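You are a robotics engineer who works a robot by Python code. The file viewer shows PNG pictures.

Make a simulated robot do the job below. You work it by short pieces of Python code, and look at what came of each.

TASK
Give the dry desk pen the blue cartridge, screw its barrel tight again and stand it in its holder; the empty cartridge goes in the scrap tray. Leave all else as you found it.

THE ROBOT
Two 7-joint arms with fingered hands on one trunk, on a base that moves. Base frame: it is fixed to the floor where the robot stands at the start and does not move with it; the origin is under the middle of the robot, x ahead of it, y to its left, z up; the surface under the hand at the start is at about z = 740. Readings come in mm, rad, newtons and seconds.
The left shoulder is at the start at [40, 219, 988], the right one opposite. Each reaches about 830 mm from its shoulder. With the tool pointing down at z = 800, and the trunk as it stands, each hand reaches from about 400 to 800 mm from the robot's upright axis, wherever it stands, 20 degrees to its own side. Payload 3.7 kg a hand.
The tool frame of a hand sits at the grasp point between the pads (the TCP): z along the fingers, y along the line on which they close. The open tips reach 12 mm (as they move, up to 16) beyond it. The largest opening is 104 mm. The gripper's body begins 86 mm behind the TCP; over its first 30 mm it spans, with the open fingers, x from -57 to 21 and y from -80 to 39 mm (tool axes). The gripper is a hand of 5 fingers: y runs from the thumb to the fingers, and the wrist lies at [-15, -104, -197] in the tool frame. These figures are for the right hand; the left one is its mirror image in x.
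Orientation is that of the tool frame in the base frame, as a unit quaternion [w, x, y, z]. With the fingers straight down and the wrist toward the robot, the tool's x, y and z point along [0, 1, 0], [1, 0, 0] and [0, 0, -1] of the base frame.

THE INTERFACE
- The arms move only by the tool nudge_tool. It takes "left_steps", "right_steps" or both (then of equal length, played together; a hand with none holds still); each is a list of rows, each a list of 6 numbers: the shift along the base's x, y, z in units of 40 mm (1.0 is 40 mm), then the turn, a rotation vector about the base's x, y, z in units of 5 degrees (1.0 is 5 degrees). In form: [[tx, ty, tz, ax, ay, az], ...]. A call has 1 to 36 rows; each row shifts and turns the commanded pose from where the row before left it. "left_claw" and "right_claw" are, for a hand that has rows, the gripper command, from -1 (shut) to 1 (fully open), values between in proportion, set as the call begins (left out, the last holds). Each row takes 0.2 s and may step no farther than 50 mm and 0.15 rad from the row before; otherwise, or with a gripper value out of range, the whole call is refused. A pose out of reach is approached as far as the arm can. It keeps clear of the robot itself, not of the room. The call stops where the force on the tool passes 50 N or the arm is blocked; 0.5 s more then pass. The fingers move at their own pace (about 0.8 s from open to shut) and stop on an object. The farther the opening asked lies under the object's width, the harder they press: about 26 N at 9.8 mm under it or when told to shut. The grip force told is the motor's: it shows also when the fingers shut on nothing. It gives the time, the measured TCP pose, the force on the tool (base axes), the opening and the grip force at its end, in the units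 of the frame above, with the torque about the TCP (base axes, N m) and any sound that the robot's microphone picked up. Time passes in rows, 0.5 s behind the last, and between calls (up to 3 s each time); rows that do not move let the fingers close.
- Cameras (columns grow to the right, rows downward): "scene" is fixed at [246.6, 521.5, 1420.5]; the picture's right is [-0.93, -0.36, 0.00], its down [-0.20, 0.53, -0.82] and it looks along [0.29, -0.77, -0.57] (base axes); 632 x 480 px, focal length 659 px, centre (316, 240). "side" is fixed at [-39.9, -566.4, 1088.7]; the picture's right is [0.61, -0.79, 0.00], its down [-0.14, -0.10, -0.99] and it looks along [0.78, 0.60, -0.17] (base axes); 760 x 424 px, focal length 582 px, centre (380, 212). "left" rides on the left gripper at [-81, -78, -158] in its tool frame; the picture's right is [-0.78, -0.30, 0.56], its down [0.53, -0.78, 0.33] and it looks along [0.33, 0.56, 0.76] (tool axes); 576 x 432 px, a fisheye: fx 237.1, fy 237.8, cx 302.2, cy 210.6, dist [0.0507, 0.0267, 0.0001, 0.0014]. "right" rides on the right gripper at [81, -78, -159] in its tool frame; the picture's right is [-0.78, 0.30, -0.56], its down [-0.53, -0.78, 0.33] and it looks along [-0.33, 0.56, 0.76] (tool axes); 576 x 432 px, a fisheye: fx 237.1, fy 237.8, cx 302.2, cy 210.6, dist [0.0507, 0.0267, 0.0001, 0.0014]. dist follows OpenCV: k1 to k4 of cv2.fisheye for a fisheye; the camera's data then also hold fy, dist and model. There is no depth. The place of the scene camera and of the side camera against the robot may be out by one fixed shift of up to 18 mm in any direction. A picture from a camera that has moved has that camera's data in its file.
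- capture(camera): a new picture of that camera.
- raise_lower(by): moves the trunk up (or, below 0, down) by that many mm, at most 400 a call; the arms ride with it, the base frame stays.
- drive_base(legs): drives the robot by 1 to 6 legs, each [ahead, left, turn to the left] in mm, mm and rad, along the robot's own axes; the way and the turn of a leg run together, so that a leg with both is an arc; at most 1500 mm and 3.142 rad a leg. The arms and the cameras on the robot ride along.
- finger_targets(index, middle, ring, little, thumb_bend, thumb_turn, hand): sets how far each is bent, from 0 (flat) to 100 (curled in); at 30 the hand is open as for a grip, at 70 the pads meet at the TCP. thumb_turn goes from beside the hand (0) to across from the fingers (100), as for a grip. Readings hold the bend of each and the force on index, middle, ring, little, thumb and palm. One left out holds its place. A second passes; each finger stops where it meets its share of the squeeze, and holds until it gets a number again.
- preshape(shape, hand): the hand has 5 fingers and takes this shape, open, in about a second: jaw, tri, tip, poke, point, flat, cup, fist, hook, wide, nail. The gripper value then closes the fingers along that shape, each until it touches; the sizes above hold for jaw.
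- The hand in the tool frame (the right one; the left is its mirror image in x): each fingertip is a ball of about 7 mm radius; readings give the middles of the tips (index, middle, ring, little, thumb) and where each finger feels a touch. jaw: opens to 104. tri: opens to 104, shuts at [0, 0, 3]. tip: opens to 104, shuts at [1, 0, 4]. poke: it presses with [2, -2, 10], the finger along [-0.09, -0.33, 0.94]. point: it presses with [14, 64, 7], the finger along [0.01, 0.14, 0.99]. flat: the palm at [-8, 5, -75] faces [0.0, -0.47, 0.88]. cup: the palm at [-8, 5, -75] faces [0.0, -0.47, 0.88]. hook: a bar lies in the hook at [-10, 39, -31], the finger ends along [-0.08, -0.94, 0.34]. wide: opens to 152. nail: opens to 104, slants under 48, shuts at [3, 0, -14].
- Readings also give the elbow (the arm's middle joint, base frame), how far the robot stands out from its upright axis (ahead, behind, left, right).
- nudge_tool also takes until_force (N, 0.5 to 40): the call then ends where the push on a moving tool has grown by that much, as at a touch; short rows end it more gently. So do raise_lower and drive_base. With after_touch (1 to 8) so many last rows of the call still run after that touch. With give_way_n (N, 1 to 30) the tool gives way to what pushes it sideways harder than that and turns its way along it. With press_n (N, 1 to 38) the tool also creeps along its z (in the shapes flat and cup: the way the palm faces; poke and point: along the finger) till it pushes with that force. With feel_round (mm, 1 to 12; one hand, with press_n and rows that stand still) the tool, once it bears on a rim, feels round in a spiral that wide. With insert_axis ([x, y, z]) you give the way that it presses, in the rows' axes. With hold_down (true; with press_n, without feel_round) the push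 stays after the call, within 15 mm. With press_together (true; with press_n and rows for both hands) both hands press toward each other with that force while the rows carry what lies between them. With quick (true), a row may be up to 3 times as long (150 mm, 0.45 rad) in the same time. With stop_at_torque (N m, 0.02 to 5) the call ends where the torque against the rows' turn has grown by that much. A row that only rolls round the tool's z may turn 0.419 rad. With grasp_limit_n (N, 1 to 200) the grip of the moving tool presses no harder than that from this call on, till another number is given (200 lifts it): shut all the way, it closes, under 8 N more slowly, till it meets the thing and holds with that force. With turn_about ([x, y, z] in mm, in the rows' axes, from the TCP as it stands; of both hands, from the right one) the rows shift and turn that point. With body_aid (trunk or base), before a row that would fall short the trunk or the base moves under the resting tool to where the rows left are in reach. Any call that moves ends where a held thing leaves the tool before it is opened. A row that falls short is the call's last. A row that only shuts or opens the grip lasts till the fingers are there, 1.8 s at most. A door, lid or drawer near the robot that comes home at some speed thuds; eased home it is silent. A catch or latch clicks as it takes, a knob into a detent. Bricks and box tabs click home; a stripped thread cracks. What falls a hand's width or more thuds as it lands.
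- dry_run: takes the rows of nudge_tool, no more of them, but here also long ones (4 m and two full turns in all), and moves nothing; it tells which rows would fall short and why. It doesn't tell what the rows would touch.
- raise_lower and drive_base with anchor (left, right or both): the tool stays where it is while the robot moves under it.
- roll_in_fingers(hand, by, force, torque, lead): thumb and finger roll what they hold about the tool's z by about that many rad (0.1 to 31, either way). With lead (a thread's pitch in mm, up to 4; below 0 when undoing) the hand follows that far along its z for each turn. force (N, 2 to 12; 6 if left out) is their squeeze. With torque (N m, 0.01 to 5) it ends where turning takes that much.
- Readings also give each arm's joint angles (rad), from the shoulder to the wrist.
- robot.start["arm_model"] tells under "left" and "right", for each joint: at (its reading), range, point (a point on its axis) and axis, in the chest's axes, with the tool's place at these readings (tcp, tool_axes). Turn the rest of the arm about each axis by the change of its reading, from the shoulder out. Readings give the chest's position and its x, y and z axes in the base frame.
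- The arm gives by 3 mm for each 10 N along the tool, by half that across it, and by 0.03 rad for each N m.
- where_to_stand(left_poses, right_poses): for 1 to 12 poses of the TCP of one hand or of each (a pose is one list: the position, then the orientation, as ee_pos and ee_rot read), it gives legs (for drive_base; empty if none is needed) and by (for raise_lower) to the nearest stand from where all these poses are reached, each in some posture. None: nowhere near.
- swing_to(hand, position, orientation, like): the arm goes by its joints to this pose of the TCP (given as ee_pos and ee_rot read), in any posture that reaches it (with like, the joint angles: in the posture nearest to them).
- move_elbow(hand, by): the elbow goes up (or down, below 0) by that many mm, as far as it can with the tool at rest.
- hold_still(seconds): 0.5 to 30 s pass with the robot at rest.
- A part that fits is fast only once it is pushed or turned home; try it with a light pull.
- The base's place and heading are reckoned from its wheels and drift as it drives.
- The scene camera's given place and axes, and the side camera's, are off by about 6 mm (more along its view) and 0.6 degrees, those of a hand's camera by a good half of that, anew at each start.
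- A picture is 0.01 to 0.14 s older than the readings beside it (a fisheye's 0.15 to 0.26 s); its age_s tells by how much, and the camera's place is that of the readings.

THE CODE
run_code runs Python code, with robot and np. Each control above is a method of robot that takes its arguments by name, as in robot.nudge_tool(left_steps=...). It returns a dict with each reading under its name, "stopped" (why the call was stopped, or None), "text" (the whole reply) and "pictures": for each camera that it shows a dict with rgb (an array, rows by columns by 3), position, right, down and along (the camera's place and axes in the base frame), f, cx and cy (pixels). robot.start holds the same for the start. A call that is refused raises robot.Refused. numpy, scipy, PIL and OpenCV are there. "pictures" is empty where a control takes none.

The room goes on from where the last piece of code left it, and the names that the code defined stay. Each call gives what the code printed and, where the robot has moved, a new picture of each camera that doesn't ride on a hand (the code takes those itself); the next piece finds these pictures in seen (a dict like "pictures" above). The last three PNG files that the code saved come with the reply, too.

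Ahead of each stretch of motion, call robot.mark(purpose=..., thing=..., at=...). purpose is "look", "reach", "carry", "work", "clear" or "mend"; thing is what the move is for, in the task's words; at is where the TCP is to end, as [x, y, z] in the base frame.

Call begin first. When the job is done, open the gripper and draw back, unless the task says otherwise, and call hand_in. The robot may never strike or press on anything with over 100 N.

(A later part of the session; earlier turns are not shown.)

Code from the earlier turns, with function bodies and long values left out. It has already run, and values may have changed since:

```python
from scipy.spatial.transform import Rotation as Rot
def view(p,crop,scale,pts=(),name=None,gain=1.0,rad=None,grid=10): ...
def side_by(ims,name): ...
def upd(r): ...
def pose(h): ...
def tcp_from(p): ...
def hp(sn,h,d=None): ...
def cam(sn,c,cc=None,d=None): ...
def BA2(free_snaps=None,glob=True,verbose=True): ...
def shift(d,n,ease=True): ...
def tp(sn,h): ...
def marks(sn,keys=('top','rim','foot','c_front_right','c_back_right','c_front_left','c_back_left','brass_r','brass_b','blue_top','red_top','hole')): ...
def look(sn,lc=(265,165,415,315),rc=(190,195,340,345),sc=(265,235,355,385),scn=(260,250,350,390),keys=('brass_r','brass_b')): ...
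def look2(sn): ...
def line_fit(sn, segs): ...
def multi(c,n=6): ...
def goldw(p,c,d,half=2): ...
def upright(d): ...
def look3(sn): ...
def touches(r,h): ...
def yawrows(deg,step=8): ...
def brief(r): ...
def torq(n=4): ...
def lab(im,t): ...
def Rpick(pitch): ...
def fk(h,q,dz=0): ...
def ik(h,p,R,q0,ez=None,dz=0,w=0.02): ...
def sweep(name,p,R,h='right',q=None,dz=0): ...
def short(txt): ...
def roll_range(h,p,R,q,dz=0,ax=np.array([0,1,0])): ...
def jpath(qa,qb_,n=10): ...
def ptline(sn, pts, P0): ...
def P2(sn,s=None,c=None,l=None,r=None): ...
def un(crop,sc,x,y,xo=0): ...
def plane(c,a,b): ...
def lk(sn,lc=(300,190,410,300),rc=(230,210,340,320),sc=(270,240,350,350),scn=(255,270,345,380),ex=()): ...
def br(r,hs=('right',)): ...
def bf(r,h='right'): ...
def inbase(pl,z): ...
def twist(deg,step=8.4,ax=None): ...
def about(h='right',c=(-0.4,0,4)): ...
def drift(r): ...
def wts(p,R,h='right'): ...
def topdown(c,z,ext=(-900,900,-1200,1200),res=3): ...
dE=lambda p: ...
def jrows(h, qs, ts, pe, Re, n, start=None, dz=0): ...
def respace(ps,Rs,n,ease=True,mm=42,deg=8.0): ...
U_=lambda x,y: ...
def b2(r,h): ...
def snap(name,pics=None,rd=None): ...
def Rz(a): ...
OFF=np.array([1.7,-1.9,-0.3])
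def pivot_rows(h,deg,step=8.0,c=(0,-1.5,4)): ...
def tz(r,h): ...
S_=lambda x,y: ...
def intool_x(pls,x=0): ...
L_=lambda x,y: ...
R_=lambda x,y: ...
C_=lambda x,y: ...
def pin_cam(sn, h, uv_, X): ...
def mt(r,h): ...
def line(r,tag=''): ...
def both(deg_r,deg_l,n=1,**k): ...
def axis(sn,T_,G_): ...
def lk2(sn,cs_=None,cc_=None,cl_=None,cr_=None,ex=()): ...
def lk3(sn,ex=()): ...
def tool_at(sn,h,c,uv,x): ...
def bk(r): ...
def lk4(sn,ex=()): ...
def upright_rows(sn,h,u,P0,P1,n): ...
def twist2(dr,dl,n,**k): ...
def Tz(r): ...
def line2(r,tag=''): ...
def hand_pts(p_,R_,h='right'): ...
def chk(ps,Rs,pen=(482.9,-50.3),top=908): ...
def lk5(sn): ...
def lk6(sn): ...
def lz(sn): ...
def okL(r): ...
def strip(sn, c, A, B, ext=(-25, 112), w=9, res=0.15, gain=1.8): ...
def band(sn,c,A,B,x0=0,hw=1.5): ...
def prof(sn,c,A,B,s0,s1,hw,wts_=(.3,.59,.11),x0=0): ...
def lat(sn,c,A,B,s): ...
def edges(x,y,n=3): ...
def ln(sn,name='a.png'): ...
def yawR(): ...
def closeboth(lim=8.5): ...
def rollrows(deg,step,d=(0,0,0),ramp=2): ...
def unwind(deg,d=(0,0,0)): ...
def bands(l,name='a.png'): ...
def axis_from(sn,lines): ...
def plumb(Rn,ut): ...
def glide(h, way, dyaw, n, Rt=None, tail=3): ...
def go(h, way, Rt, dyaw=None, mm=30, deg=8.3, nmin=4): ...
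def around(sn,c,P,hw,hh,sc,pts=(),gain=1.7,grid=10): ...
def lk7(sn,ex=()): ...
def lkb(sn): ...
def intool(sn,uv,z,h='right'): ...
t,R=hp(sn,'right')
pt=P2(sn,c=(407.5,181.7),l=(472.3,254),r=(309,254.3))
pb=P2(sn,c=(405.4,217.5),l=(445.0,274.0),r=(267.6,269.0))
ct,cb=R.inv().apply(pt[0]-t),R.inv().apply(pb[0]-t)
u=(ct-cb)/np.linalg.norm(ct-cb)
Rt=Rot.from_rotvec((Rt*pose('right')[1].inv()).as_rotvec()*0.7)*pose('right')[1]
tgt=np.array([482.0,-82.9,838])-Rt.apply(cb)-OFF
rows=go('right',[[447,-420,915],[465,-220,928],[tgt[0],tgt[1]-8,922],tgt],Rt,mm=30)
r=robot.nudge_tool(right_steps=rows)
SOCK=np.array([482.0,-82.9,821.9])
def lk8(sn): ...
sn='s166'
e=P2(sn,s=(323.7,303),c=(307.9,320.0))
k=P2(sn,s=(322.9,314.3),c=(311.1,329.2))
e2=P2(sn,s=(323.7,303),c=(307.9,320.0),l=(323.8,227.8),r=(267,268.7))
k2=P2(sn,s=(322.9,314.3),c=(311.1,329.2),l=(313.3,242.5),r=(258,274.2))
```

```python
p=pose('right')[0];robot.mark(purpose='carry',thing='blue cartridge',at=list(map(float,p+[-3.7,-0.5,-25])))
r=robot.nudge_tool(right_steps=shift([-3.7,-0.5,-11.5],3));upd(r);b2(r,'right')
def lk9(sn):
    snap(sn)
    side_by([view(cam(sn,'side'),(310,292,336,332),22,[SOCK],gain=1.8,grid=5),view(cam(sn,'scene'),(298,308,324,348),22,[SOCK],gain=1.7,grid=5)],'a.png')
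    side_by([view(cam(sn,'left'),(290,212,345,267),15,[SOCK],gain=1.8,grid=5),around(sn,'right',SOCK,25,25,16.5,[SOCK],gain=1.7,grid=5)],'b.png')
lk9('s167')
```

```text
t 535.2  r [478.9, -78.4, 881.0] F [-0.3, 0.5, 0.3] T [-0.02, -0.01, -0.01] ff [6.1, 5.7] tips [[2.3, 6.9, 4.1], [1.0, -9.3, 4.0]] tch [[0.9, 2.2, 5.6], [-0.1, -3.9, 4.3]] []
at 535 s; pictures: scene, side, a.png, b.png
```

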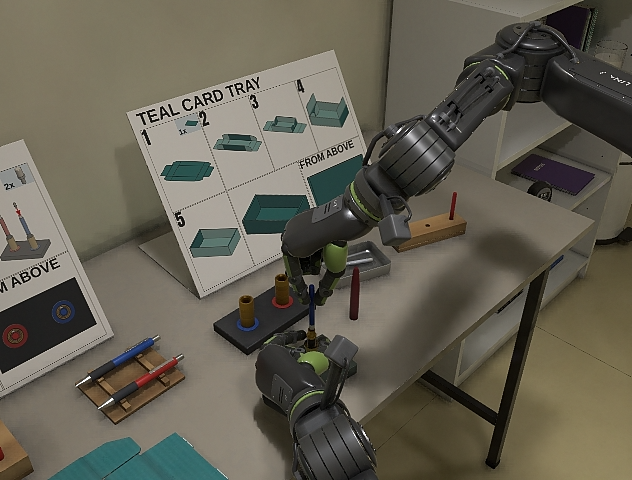

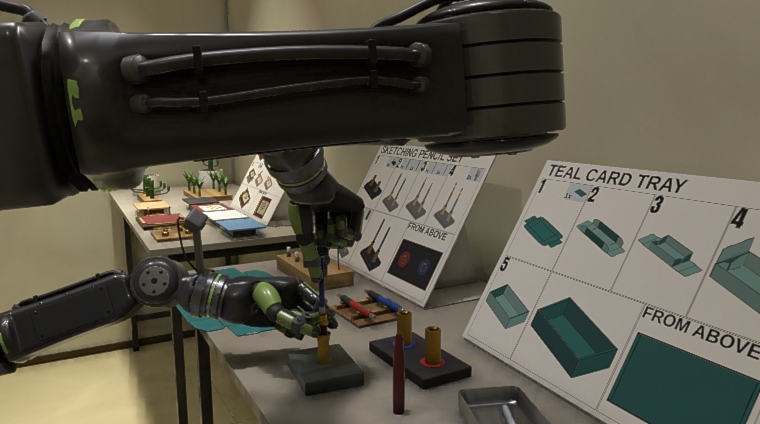

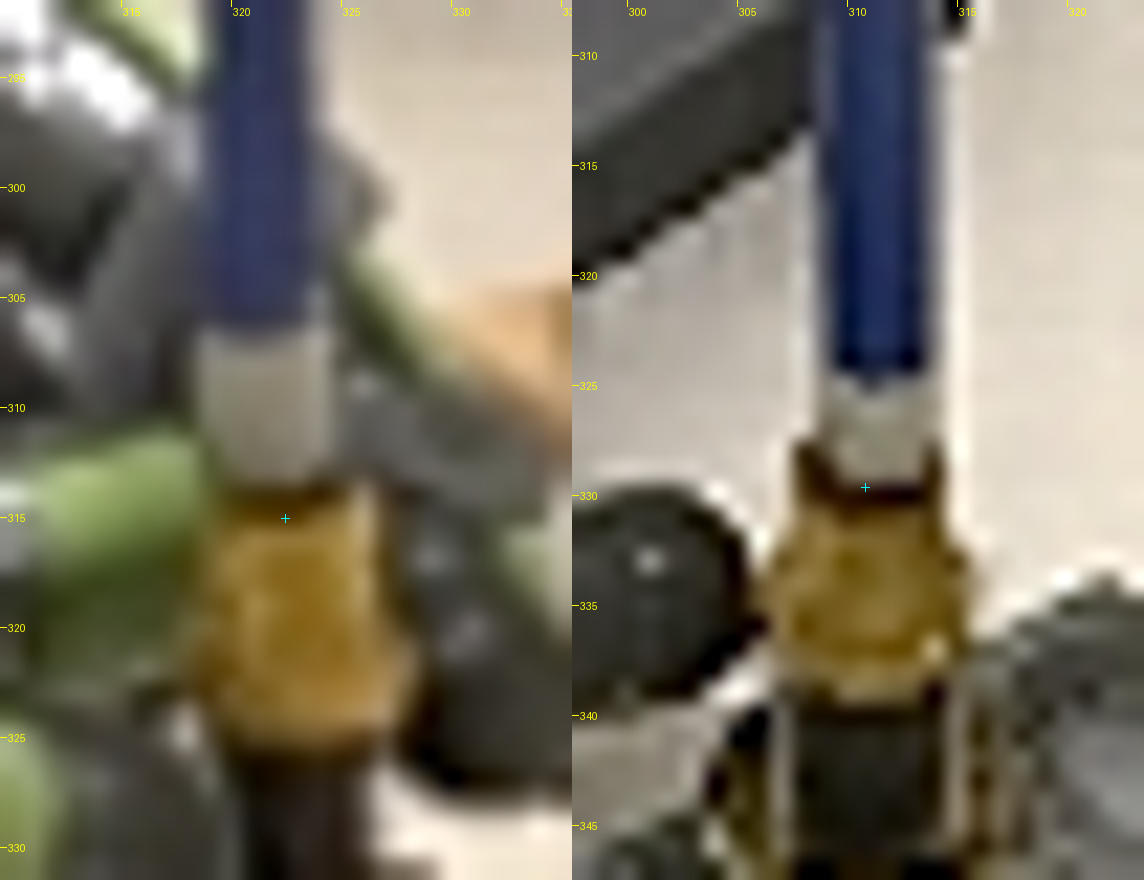

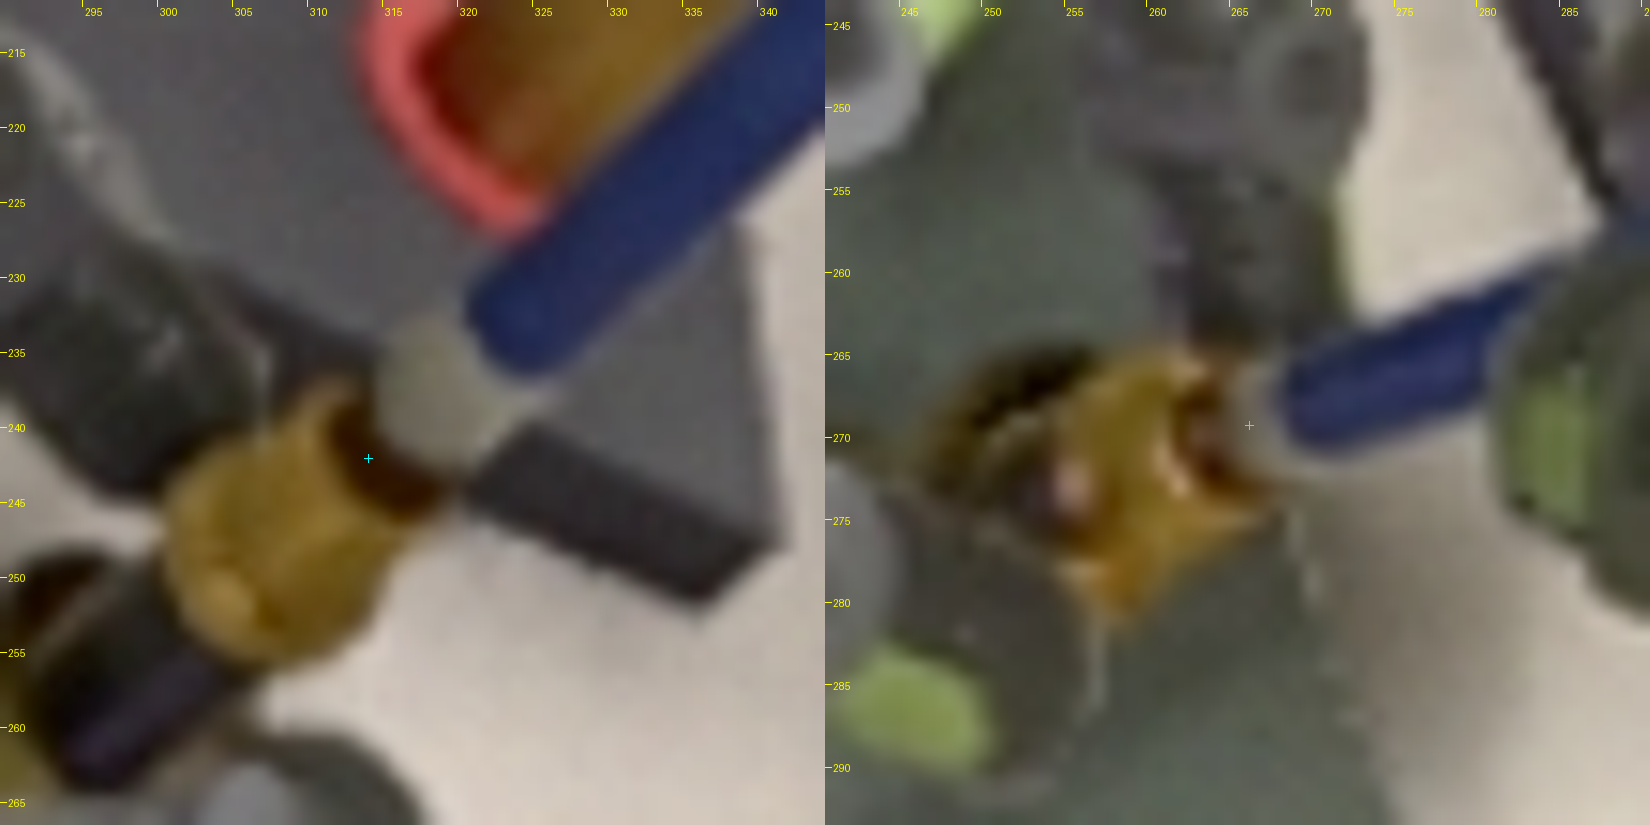

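```python
r=robot.nudge_tool(right_steps=shift([1.1,-1.5,0],1));upd(r);b2(r,'right');lk9('s168')
```

```text
t 535.7  r [481.6, -81.4, 880.9] F [0.1, 0.4, 0.0] T [-0.03, -0.02, -0.02] ff [5.9, 5.9] tips [[2.3, 6.9, 4.1], [1.0, -9.3, 4.0]] tch [[0.7, 3.3, 5.1], [0.0, -4.3, 3.0]] []
at 536 s; pictures: scene, side, a.png, b.png
```

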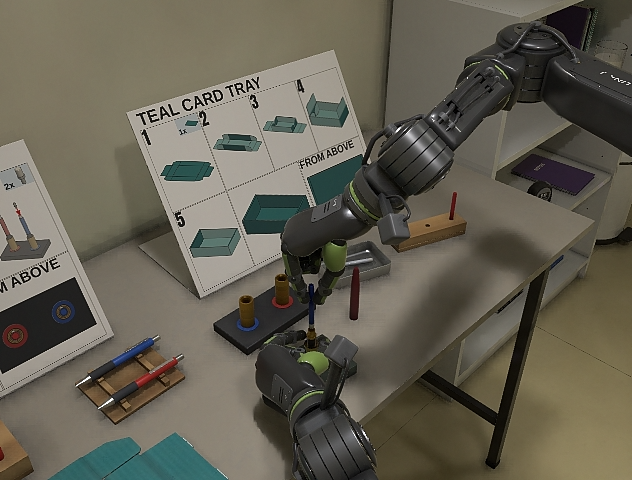

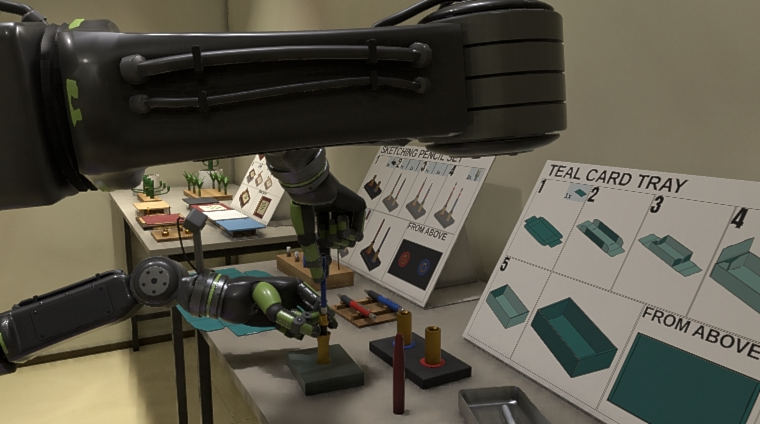

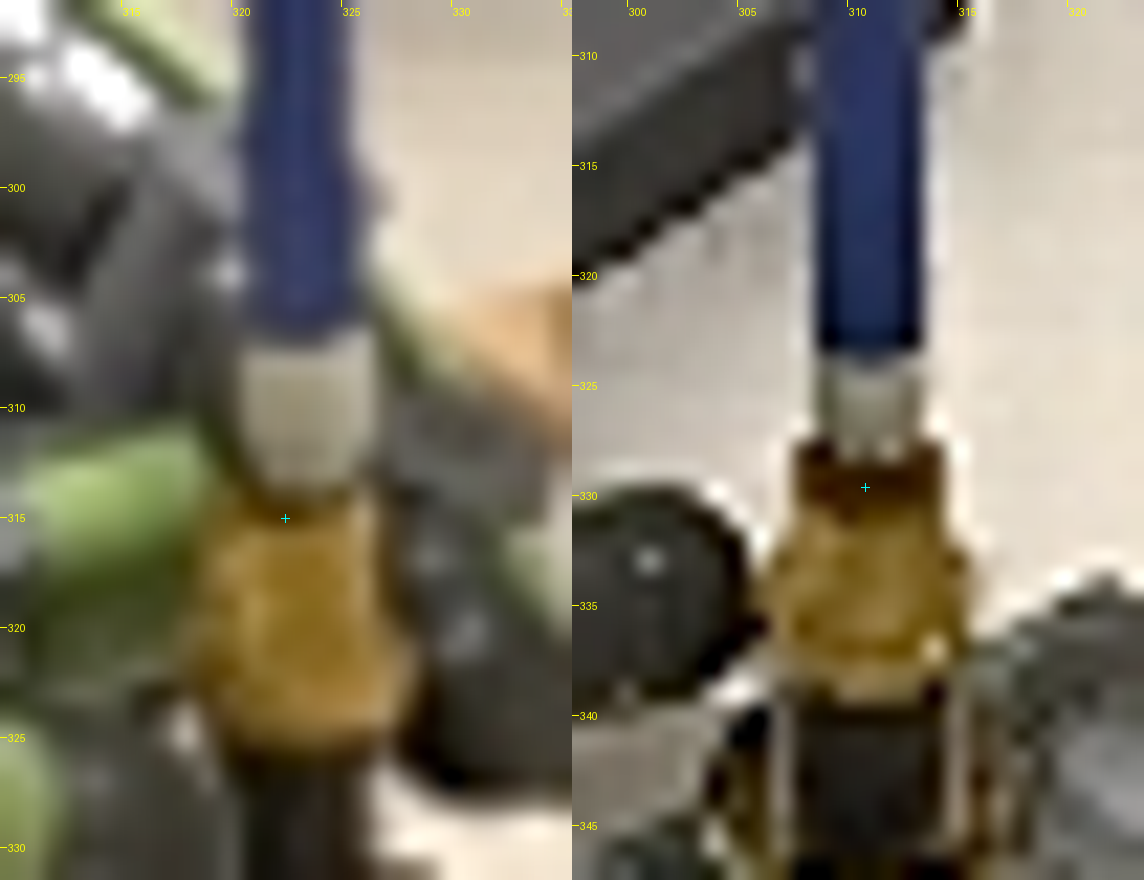

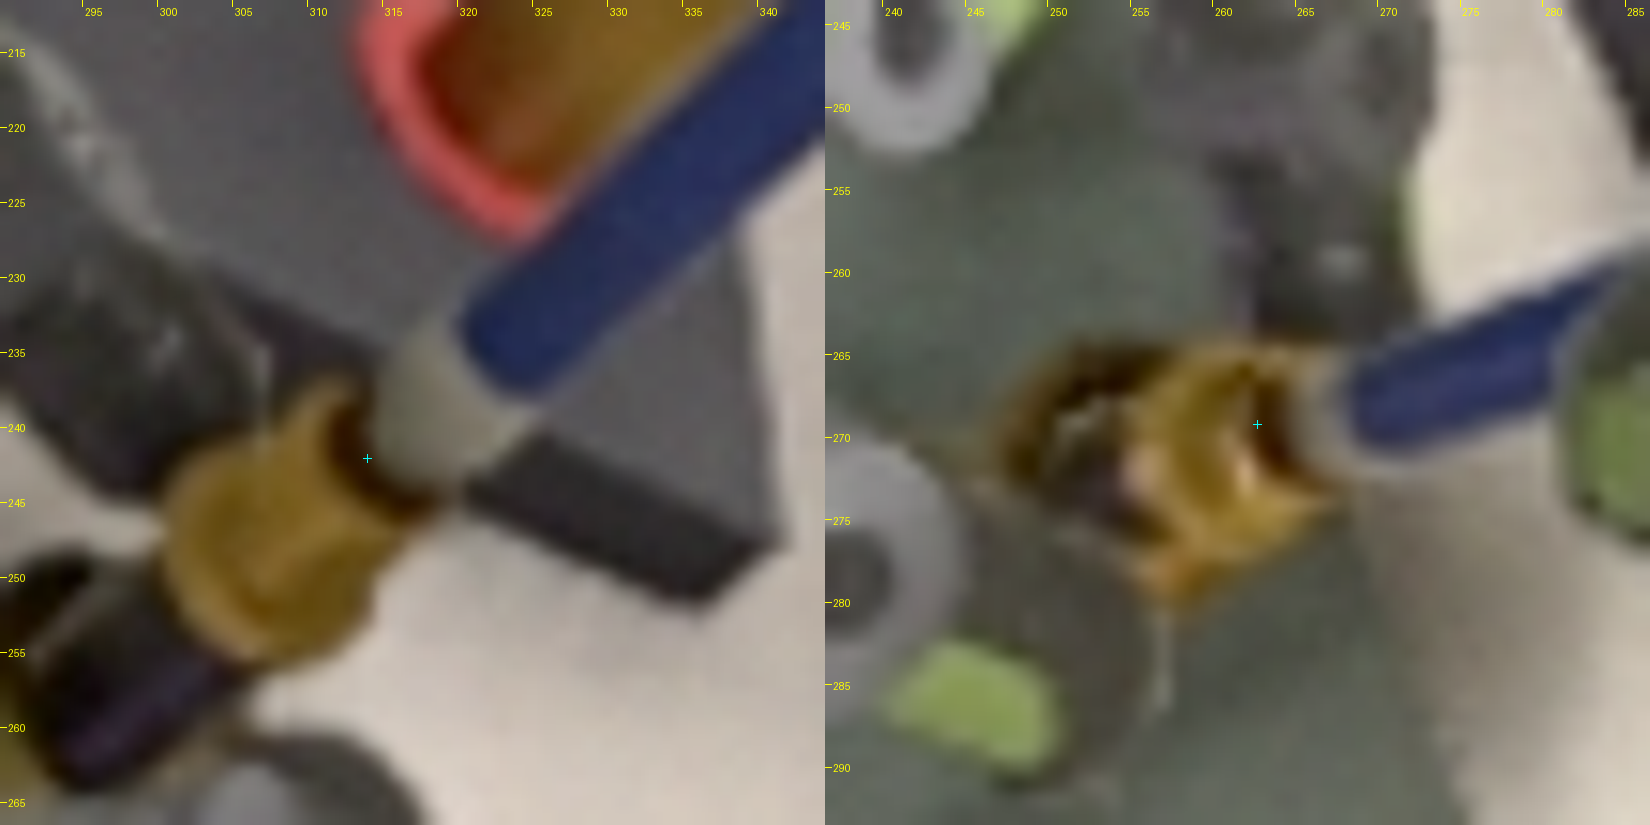

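```python
robot.mark(purpose='work',thing='blue cartridge',at=[481,-81,859])
r=robot.nudge_tool(right_steps=shift([0,0,-21],10,ease=False),until_force=2.5);upd(r);b2(r,'right');print(r['text'][:200] if r.get('stopped') else '')
lk7('s169')
```

```text
t 537.5 stopped in row 6 (right hand): the force on the tool changed by as much as was asked; the commanded pose now lies on the row's line, as far along as the tool got r [481.1, -82.5, 869.9] F [0.5, 0.2, 0.1] T [0.01, 0.02, 0.0] ff [6.2, 5.9] tips [[2.3, 6.9, 4.1], [1.0, -9.3, 4.0]] tch [[-0.5, 3.5, 5.3], [0.1, -4.8, 3.7]] []
time_s: 537.5
left_ee_pos: [479.8, -79.3, 807.3]
left_ee_rot: [0.415, 0.574, 0.573, -0.413]
left_contact_force: [-0.5, 0.5, -0.6]
left_torque: [0.01, 0.02, 0.01]
left_finger_gap: 16.0
left_finger_forc
at 537 s; pictures: scene, side, b.png, c.png
```

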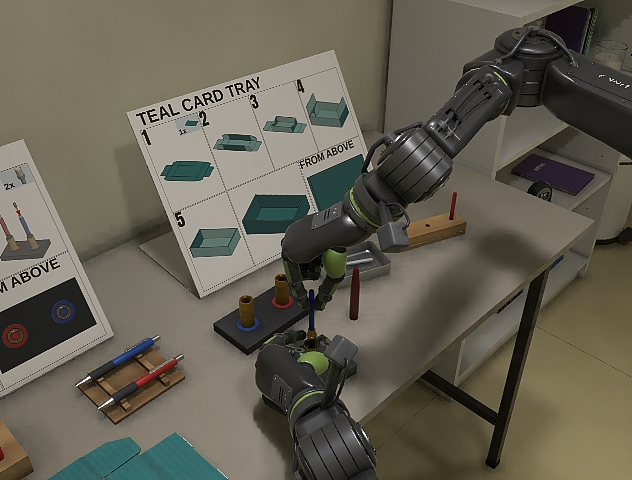

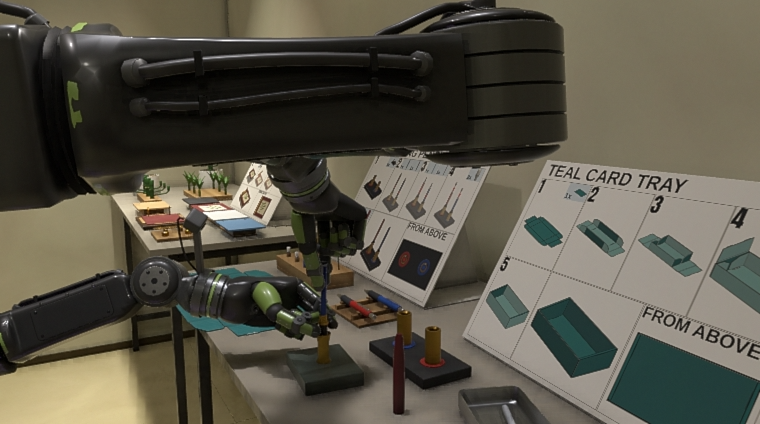

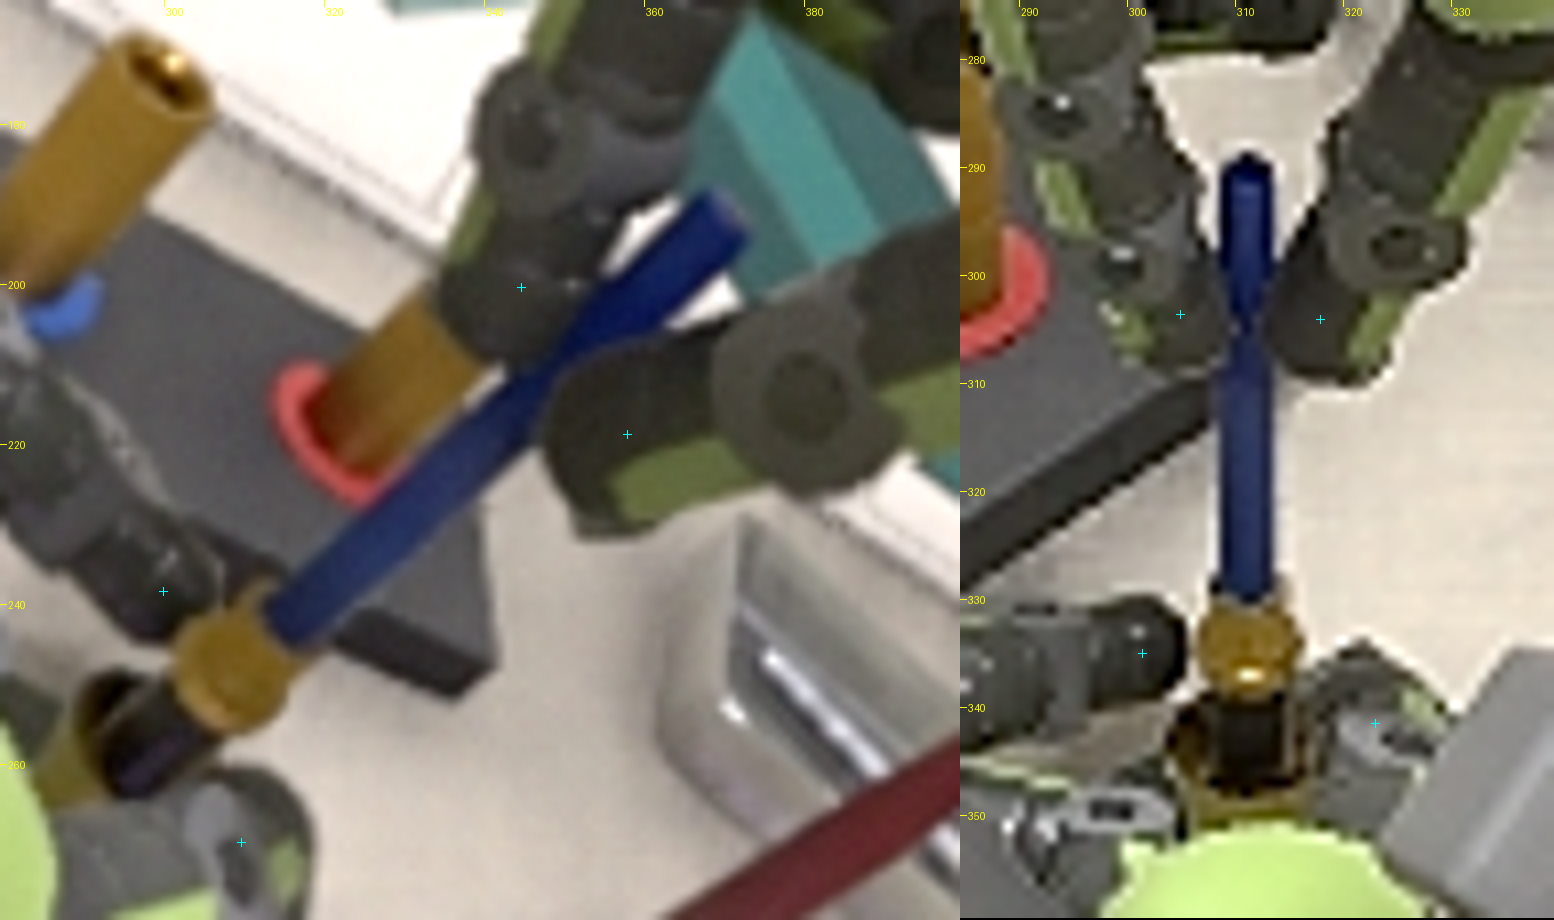

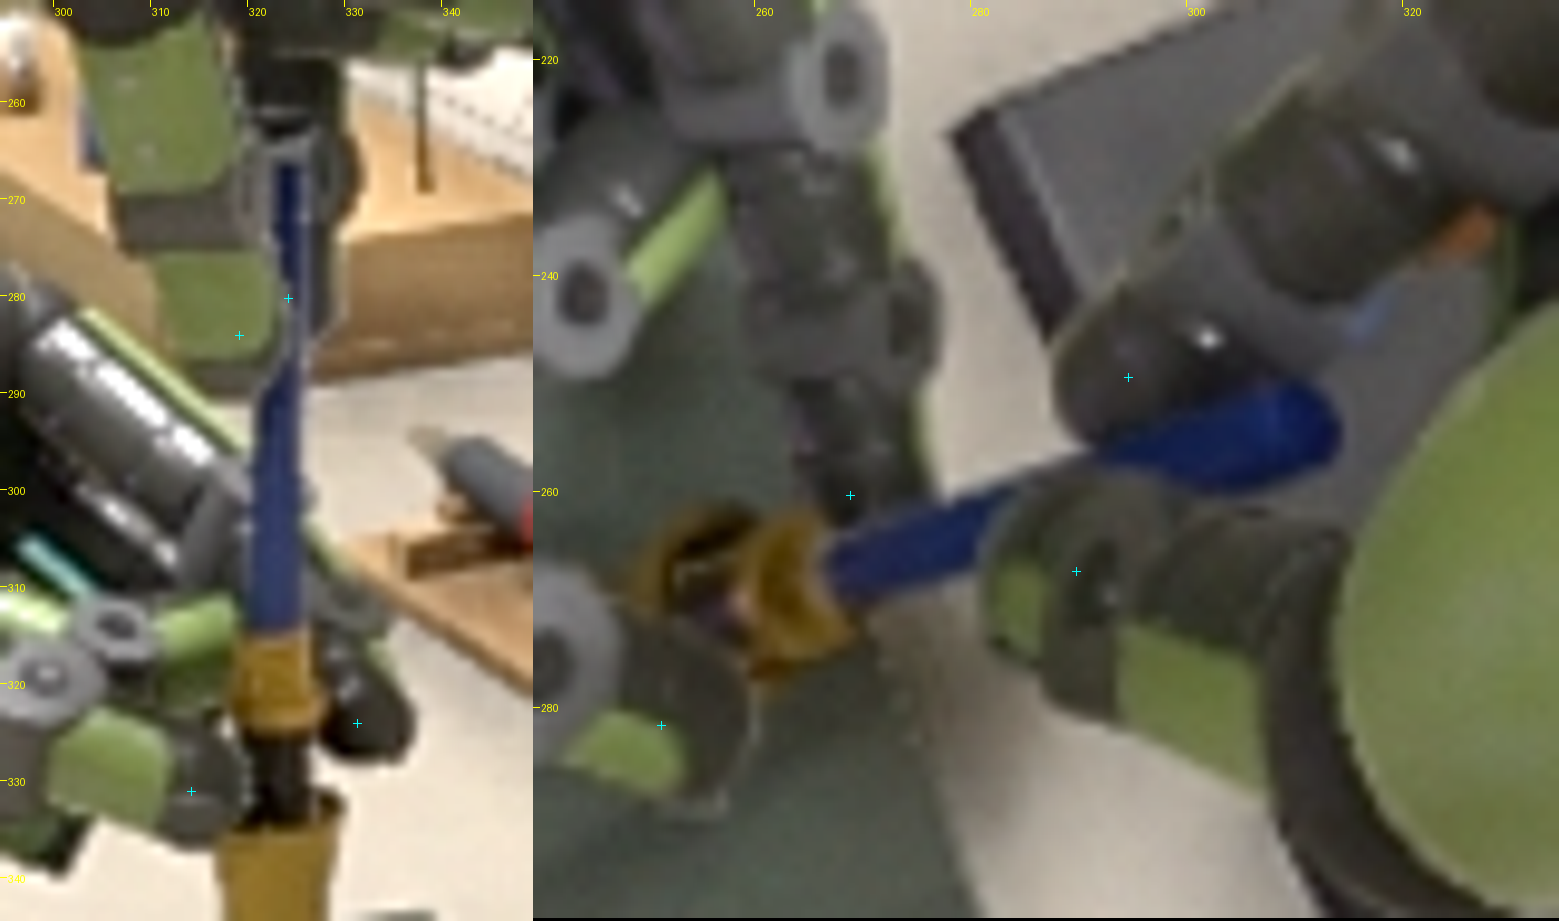

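```python
robot.mark(purpose='reach',thing='pen section',at=[480,-79.4,807.5])
r=robot.nudge_tool(left_steps=[[0]*6]*3,left_claw=-1,grasp_limit_n=9);upd(r);b2(r,'left');b2(r,'right');print(okL(r))
lk7('s170')
```

```text
t 539.2  l [479.8, -79.3, 807.3] F [0.47, -0.05, 0.28] T [0.0, 0.01, -0.01] ff [9.1, 8.4] tips [[-0.8, 9.3, 4.0], [-0.4, -11.9, 3.4]] tch [[-1.4, 3.6, 4.2], [0.2, -6.0, 2.8]] []
t 539.2  r [481.2, -82.4, 870.2] F [-0.24, -0.08, -0.16] T [-0.02, -0.04, -0.02] ff [6.1, 6.1] tips [[2.3, 6.9, 4.1], [1.0, -9.3, 4.0]] tch [[-0.4, 2.9, 5.0], [-0.2, -3.8, 3.5]] []
True
at 539 s; pictures: scene, side, b.png, c.png
```

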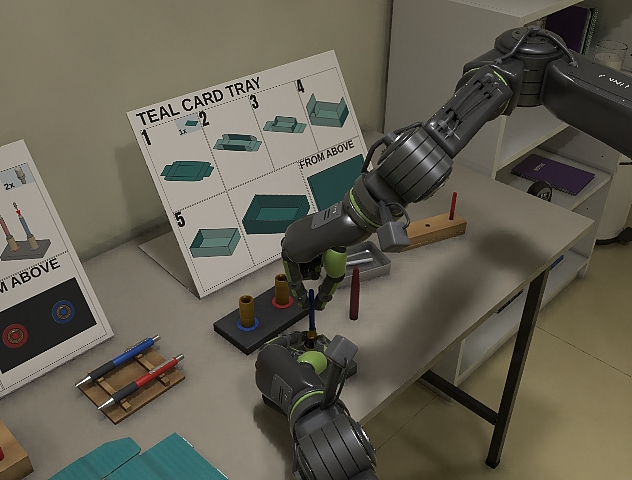

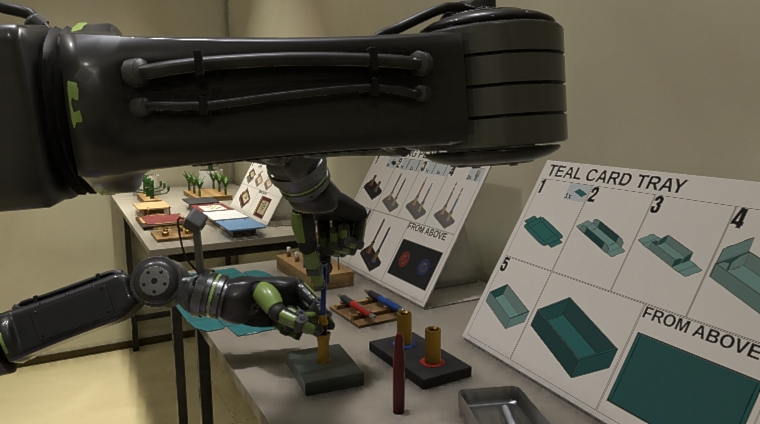

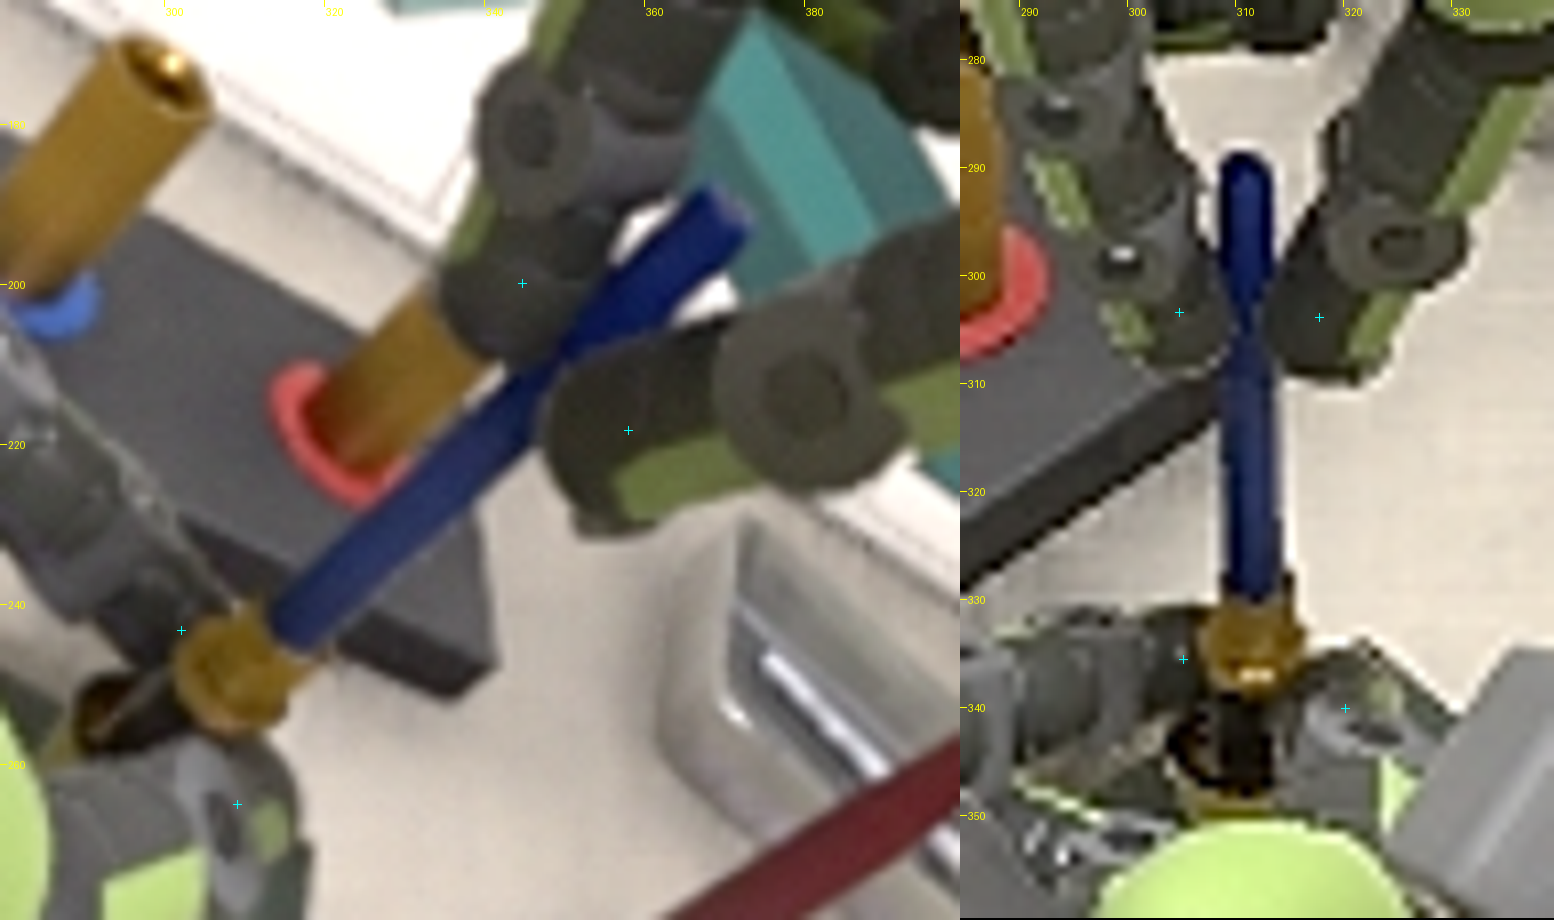

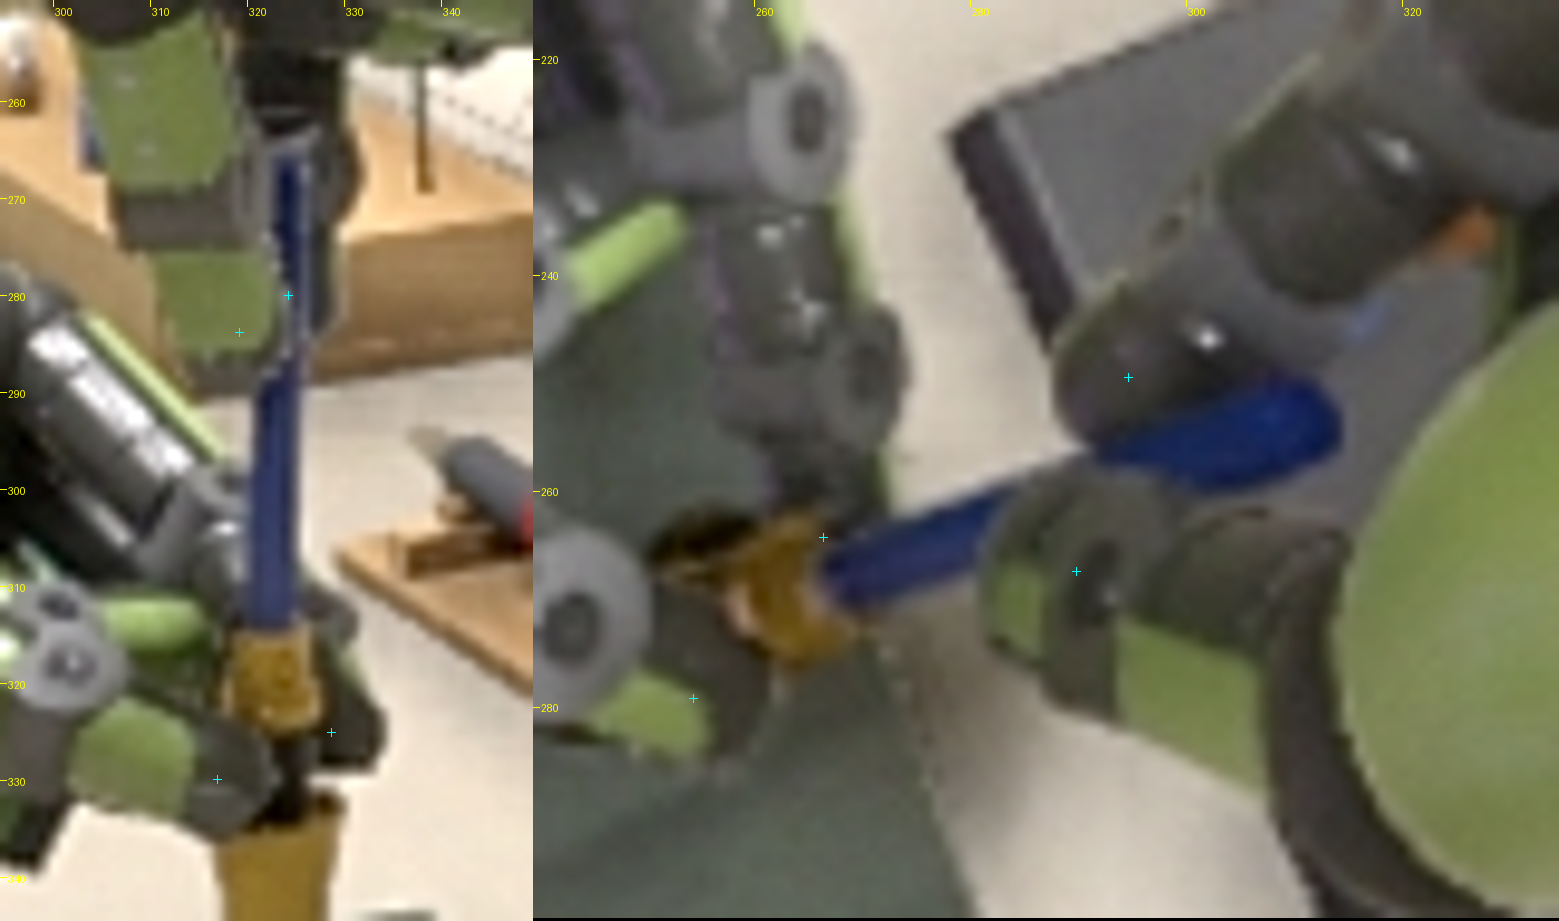

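```python
robot.mark(purpose='work',thing='blue cartridge',at=[479.7,-81,860])
Rr_=shift([-1.5,1.4,0],1)+shift([0,0,-6],4,ease=False);Ll=shift([0,0,1.5],1)+shift([0,0,1.5],1)+[[0]*6]*3
r=robot.nudge_tool(right_steps=Rr_,left_steps=Ll,until_force=4);upd(r);b2(r,'left');b2(r,'right')
lk7('s171')
```

```text
t 540.4  l [480.1, -77.9, 810.8] F [0.9, -0.6, -2.4] T [0.01, 0.02, 0.02] ff [8.8, 8.3] tips [[-0.8, 9.3, 4.0], [1.3, -11.3, 2.4]] tch [[-1.0, 4.0, 4.3], [0.2, -6.4, 3.2]] []
t 540.4  r [478.5, -79.2, 867.6] F [0.7, 0.7, 2.4] T [0.01, 0.0, 0.0] ff [6.3, 6.3] tips [[2.3, 6.9, 4.1], [1.0, -9.3, 4.0]] tch [[-0.1, 2.8, 5.0], [0.2, -4.4, 4.2]] []
at 540 s; pictures: scene, side, b.png, c.png
```

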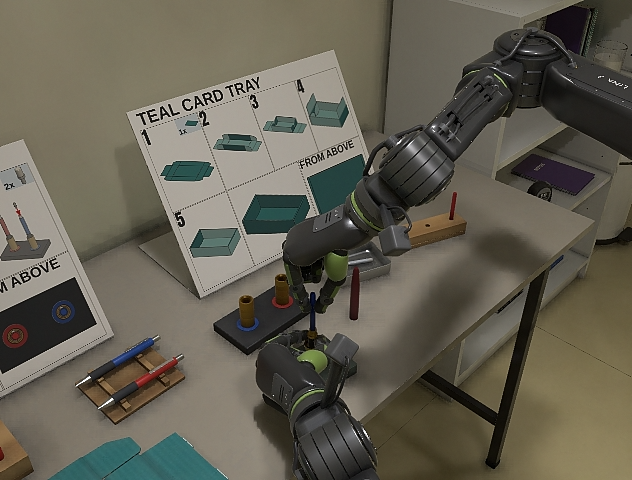

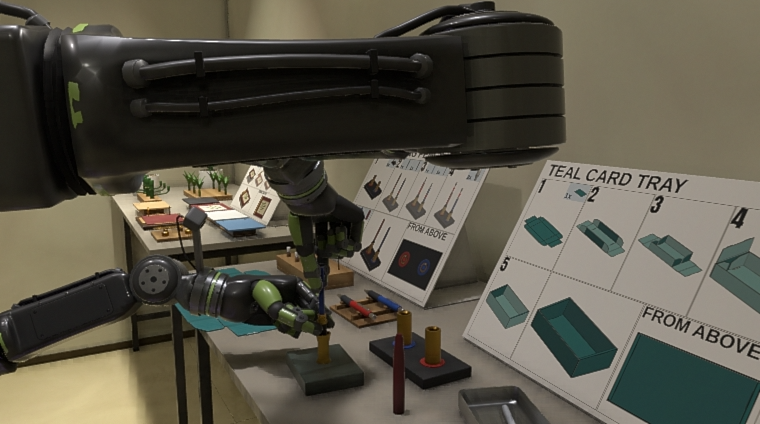

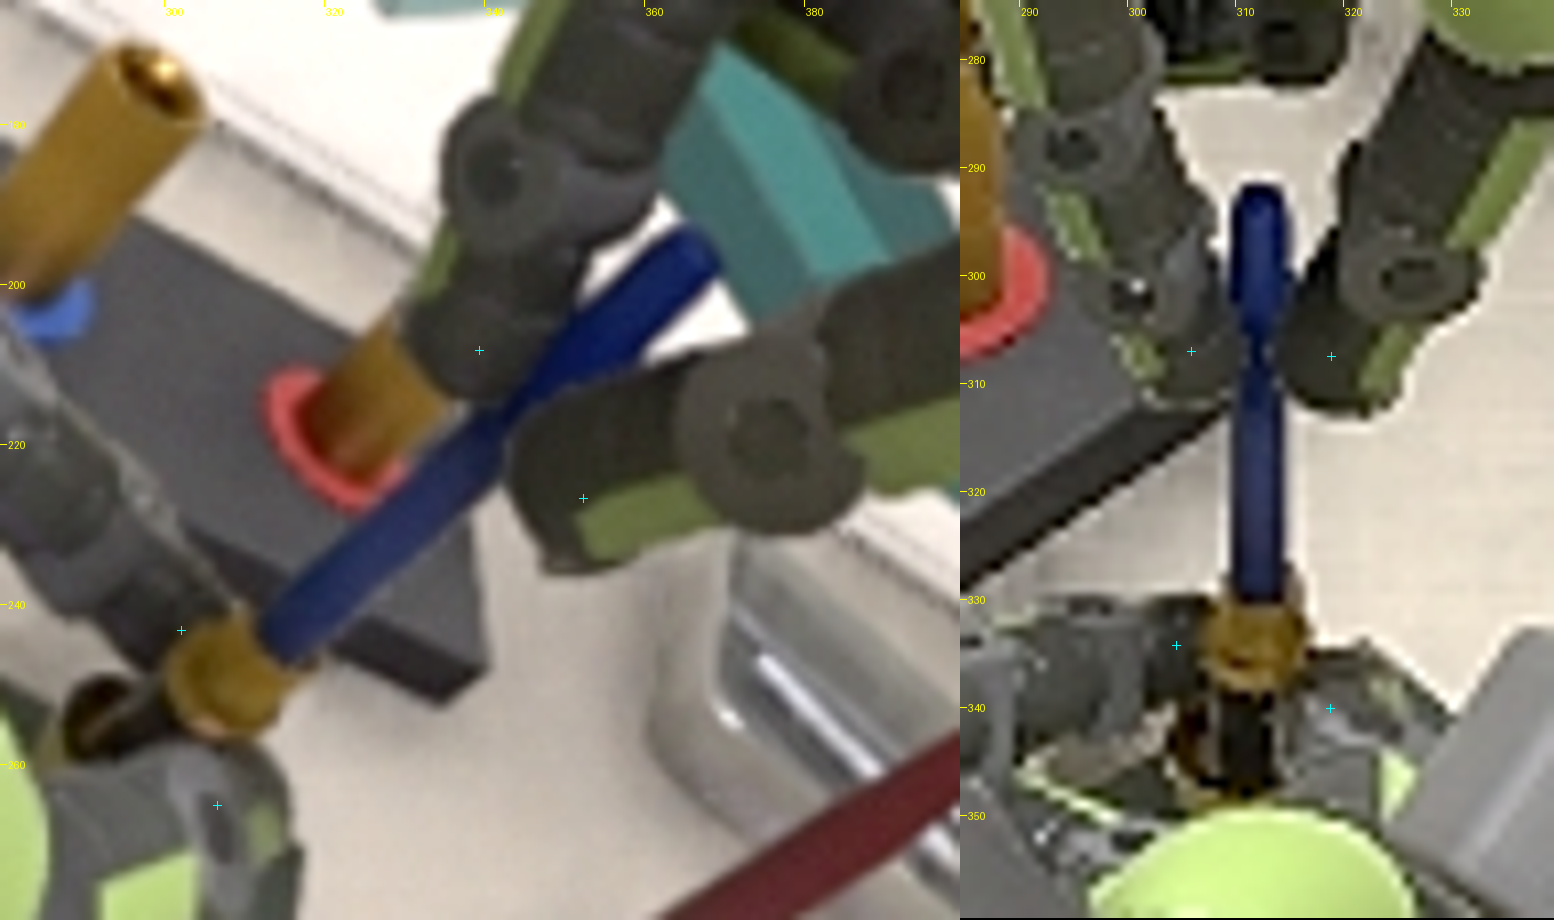

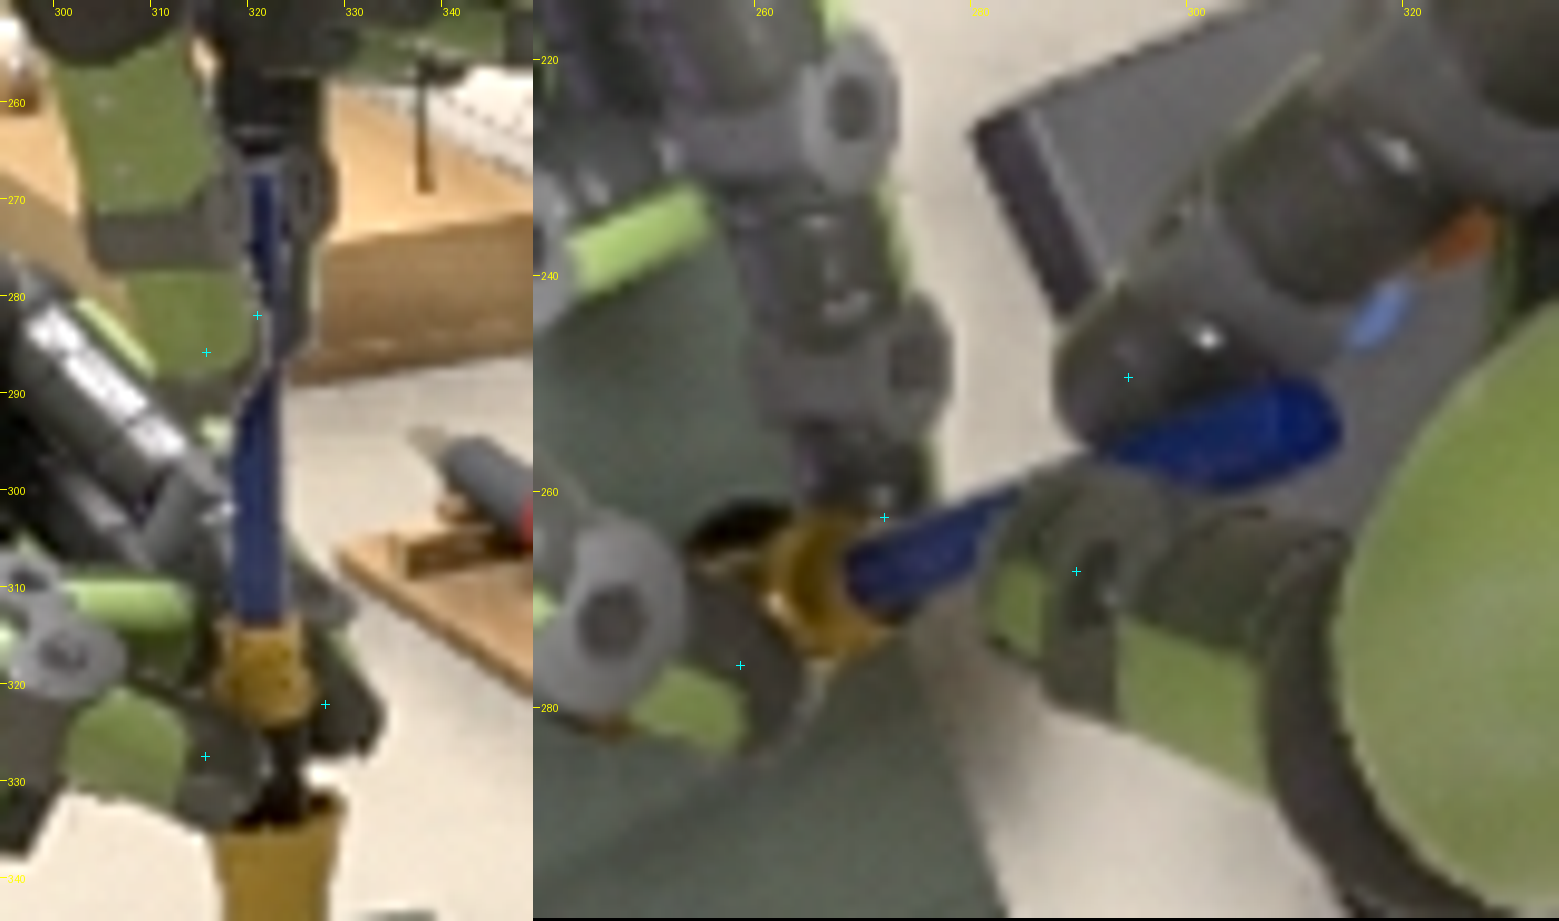

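```python
r=robot.nudge_tool(right_steps=[[0]*6]+shift([0,0,-9],6,ease=False),right_claw=-1,grasp_limit_n=9,until_force=6);upd(r);b2(r,'left');b2(r,'right')
lk7('s172')
```

```text
t 542.2  l [479.8, -80.0, 809.2] F [1.2, 0.5, -7.8] T [0.06, 0.01, 0.0] ff [10.2, 7.9] tips [[-0.8, 9.3, 4.0], [0.7, -10.6, 2.2]] tch [[-1.5, 4.8, 3.0], [-0.8, -7.0, 2.6]] []
t 542.2  r [478.8, -78.4, 861.1] F [0.2, -0.1, 7.0] T [-0.04, 0.0, 0.0] ff [10.7, 10.6] tips [[1.4, 7.4, 5.6], [1.2, -7.7, 3.0]] tch [[0.0, 4.3, 5.3], [-0.5, -4.1, 2.4]] []
at 542 s; pictures: scene, side, b.png, c.png
```

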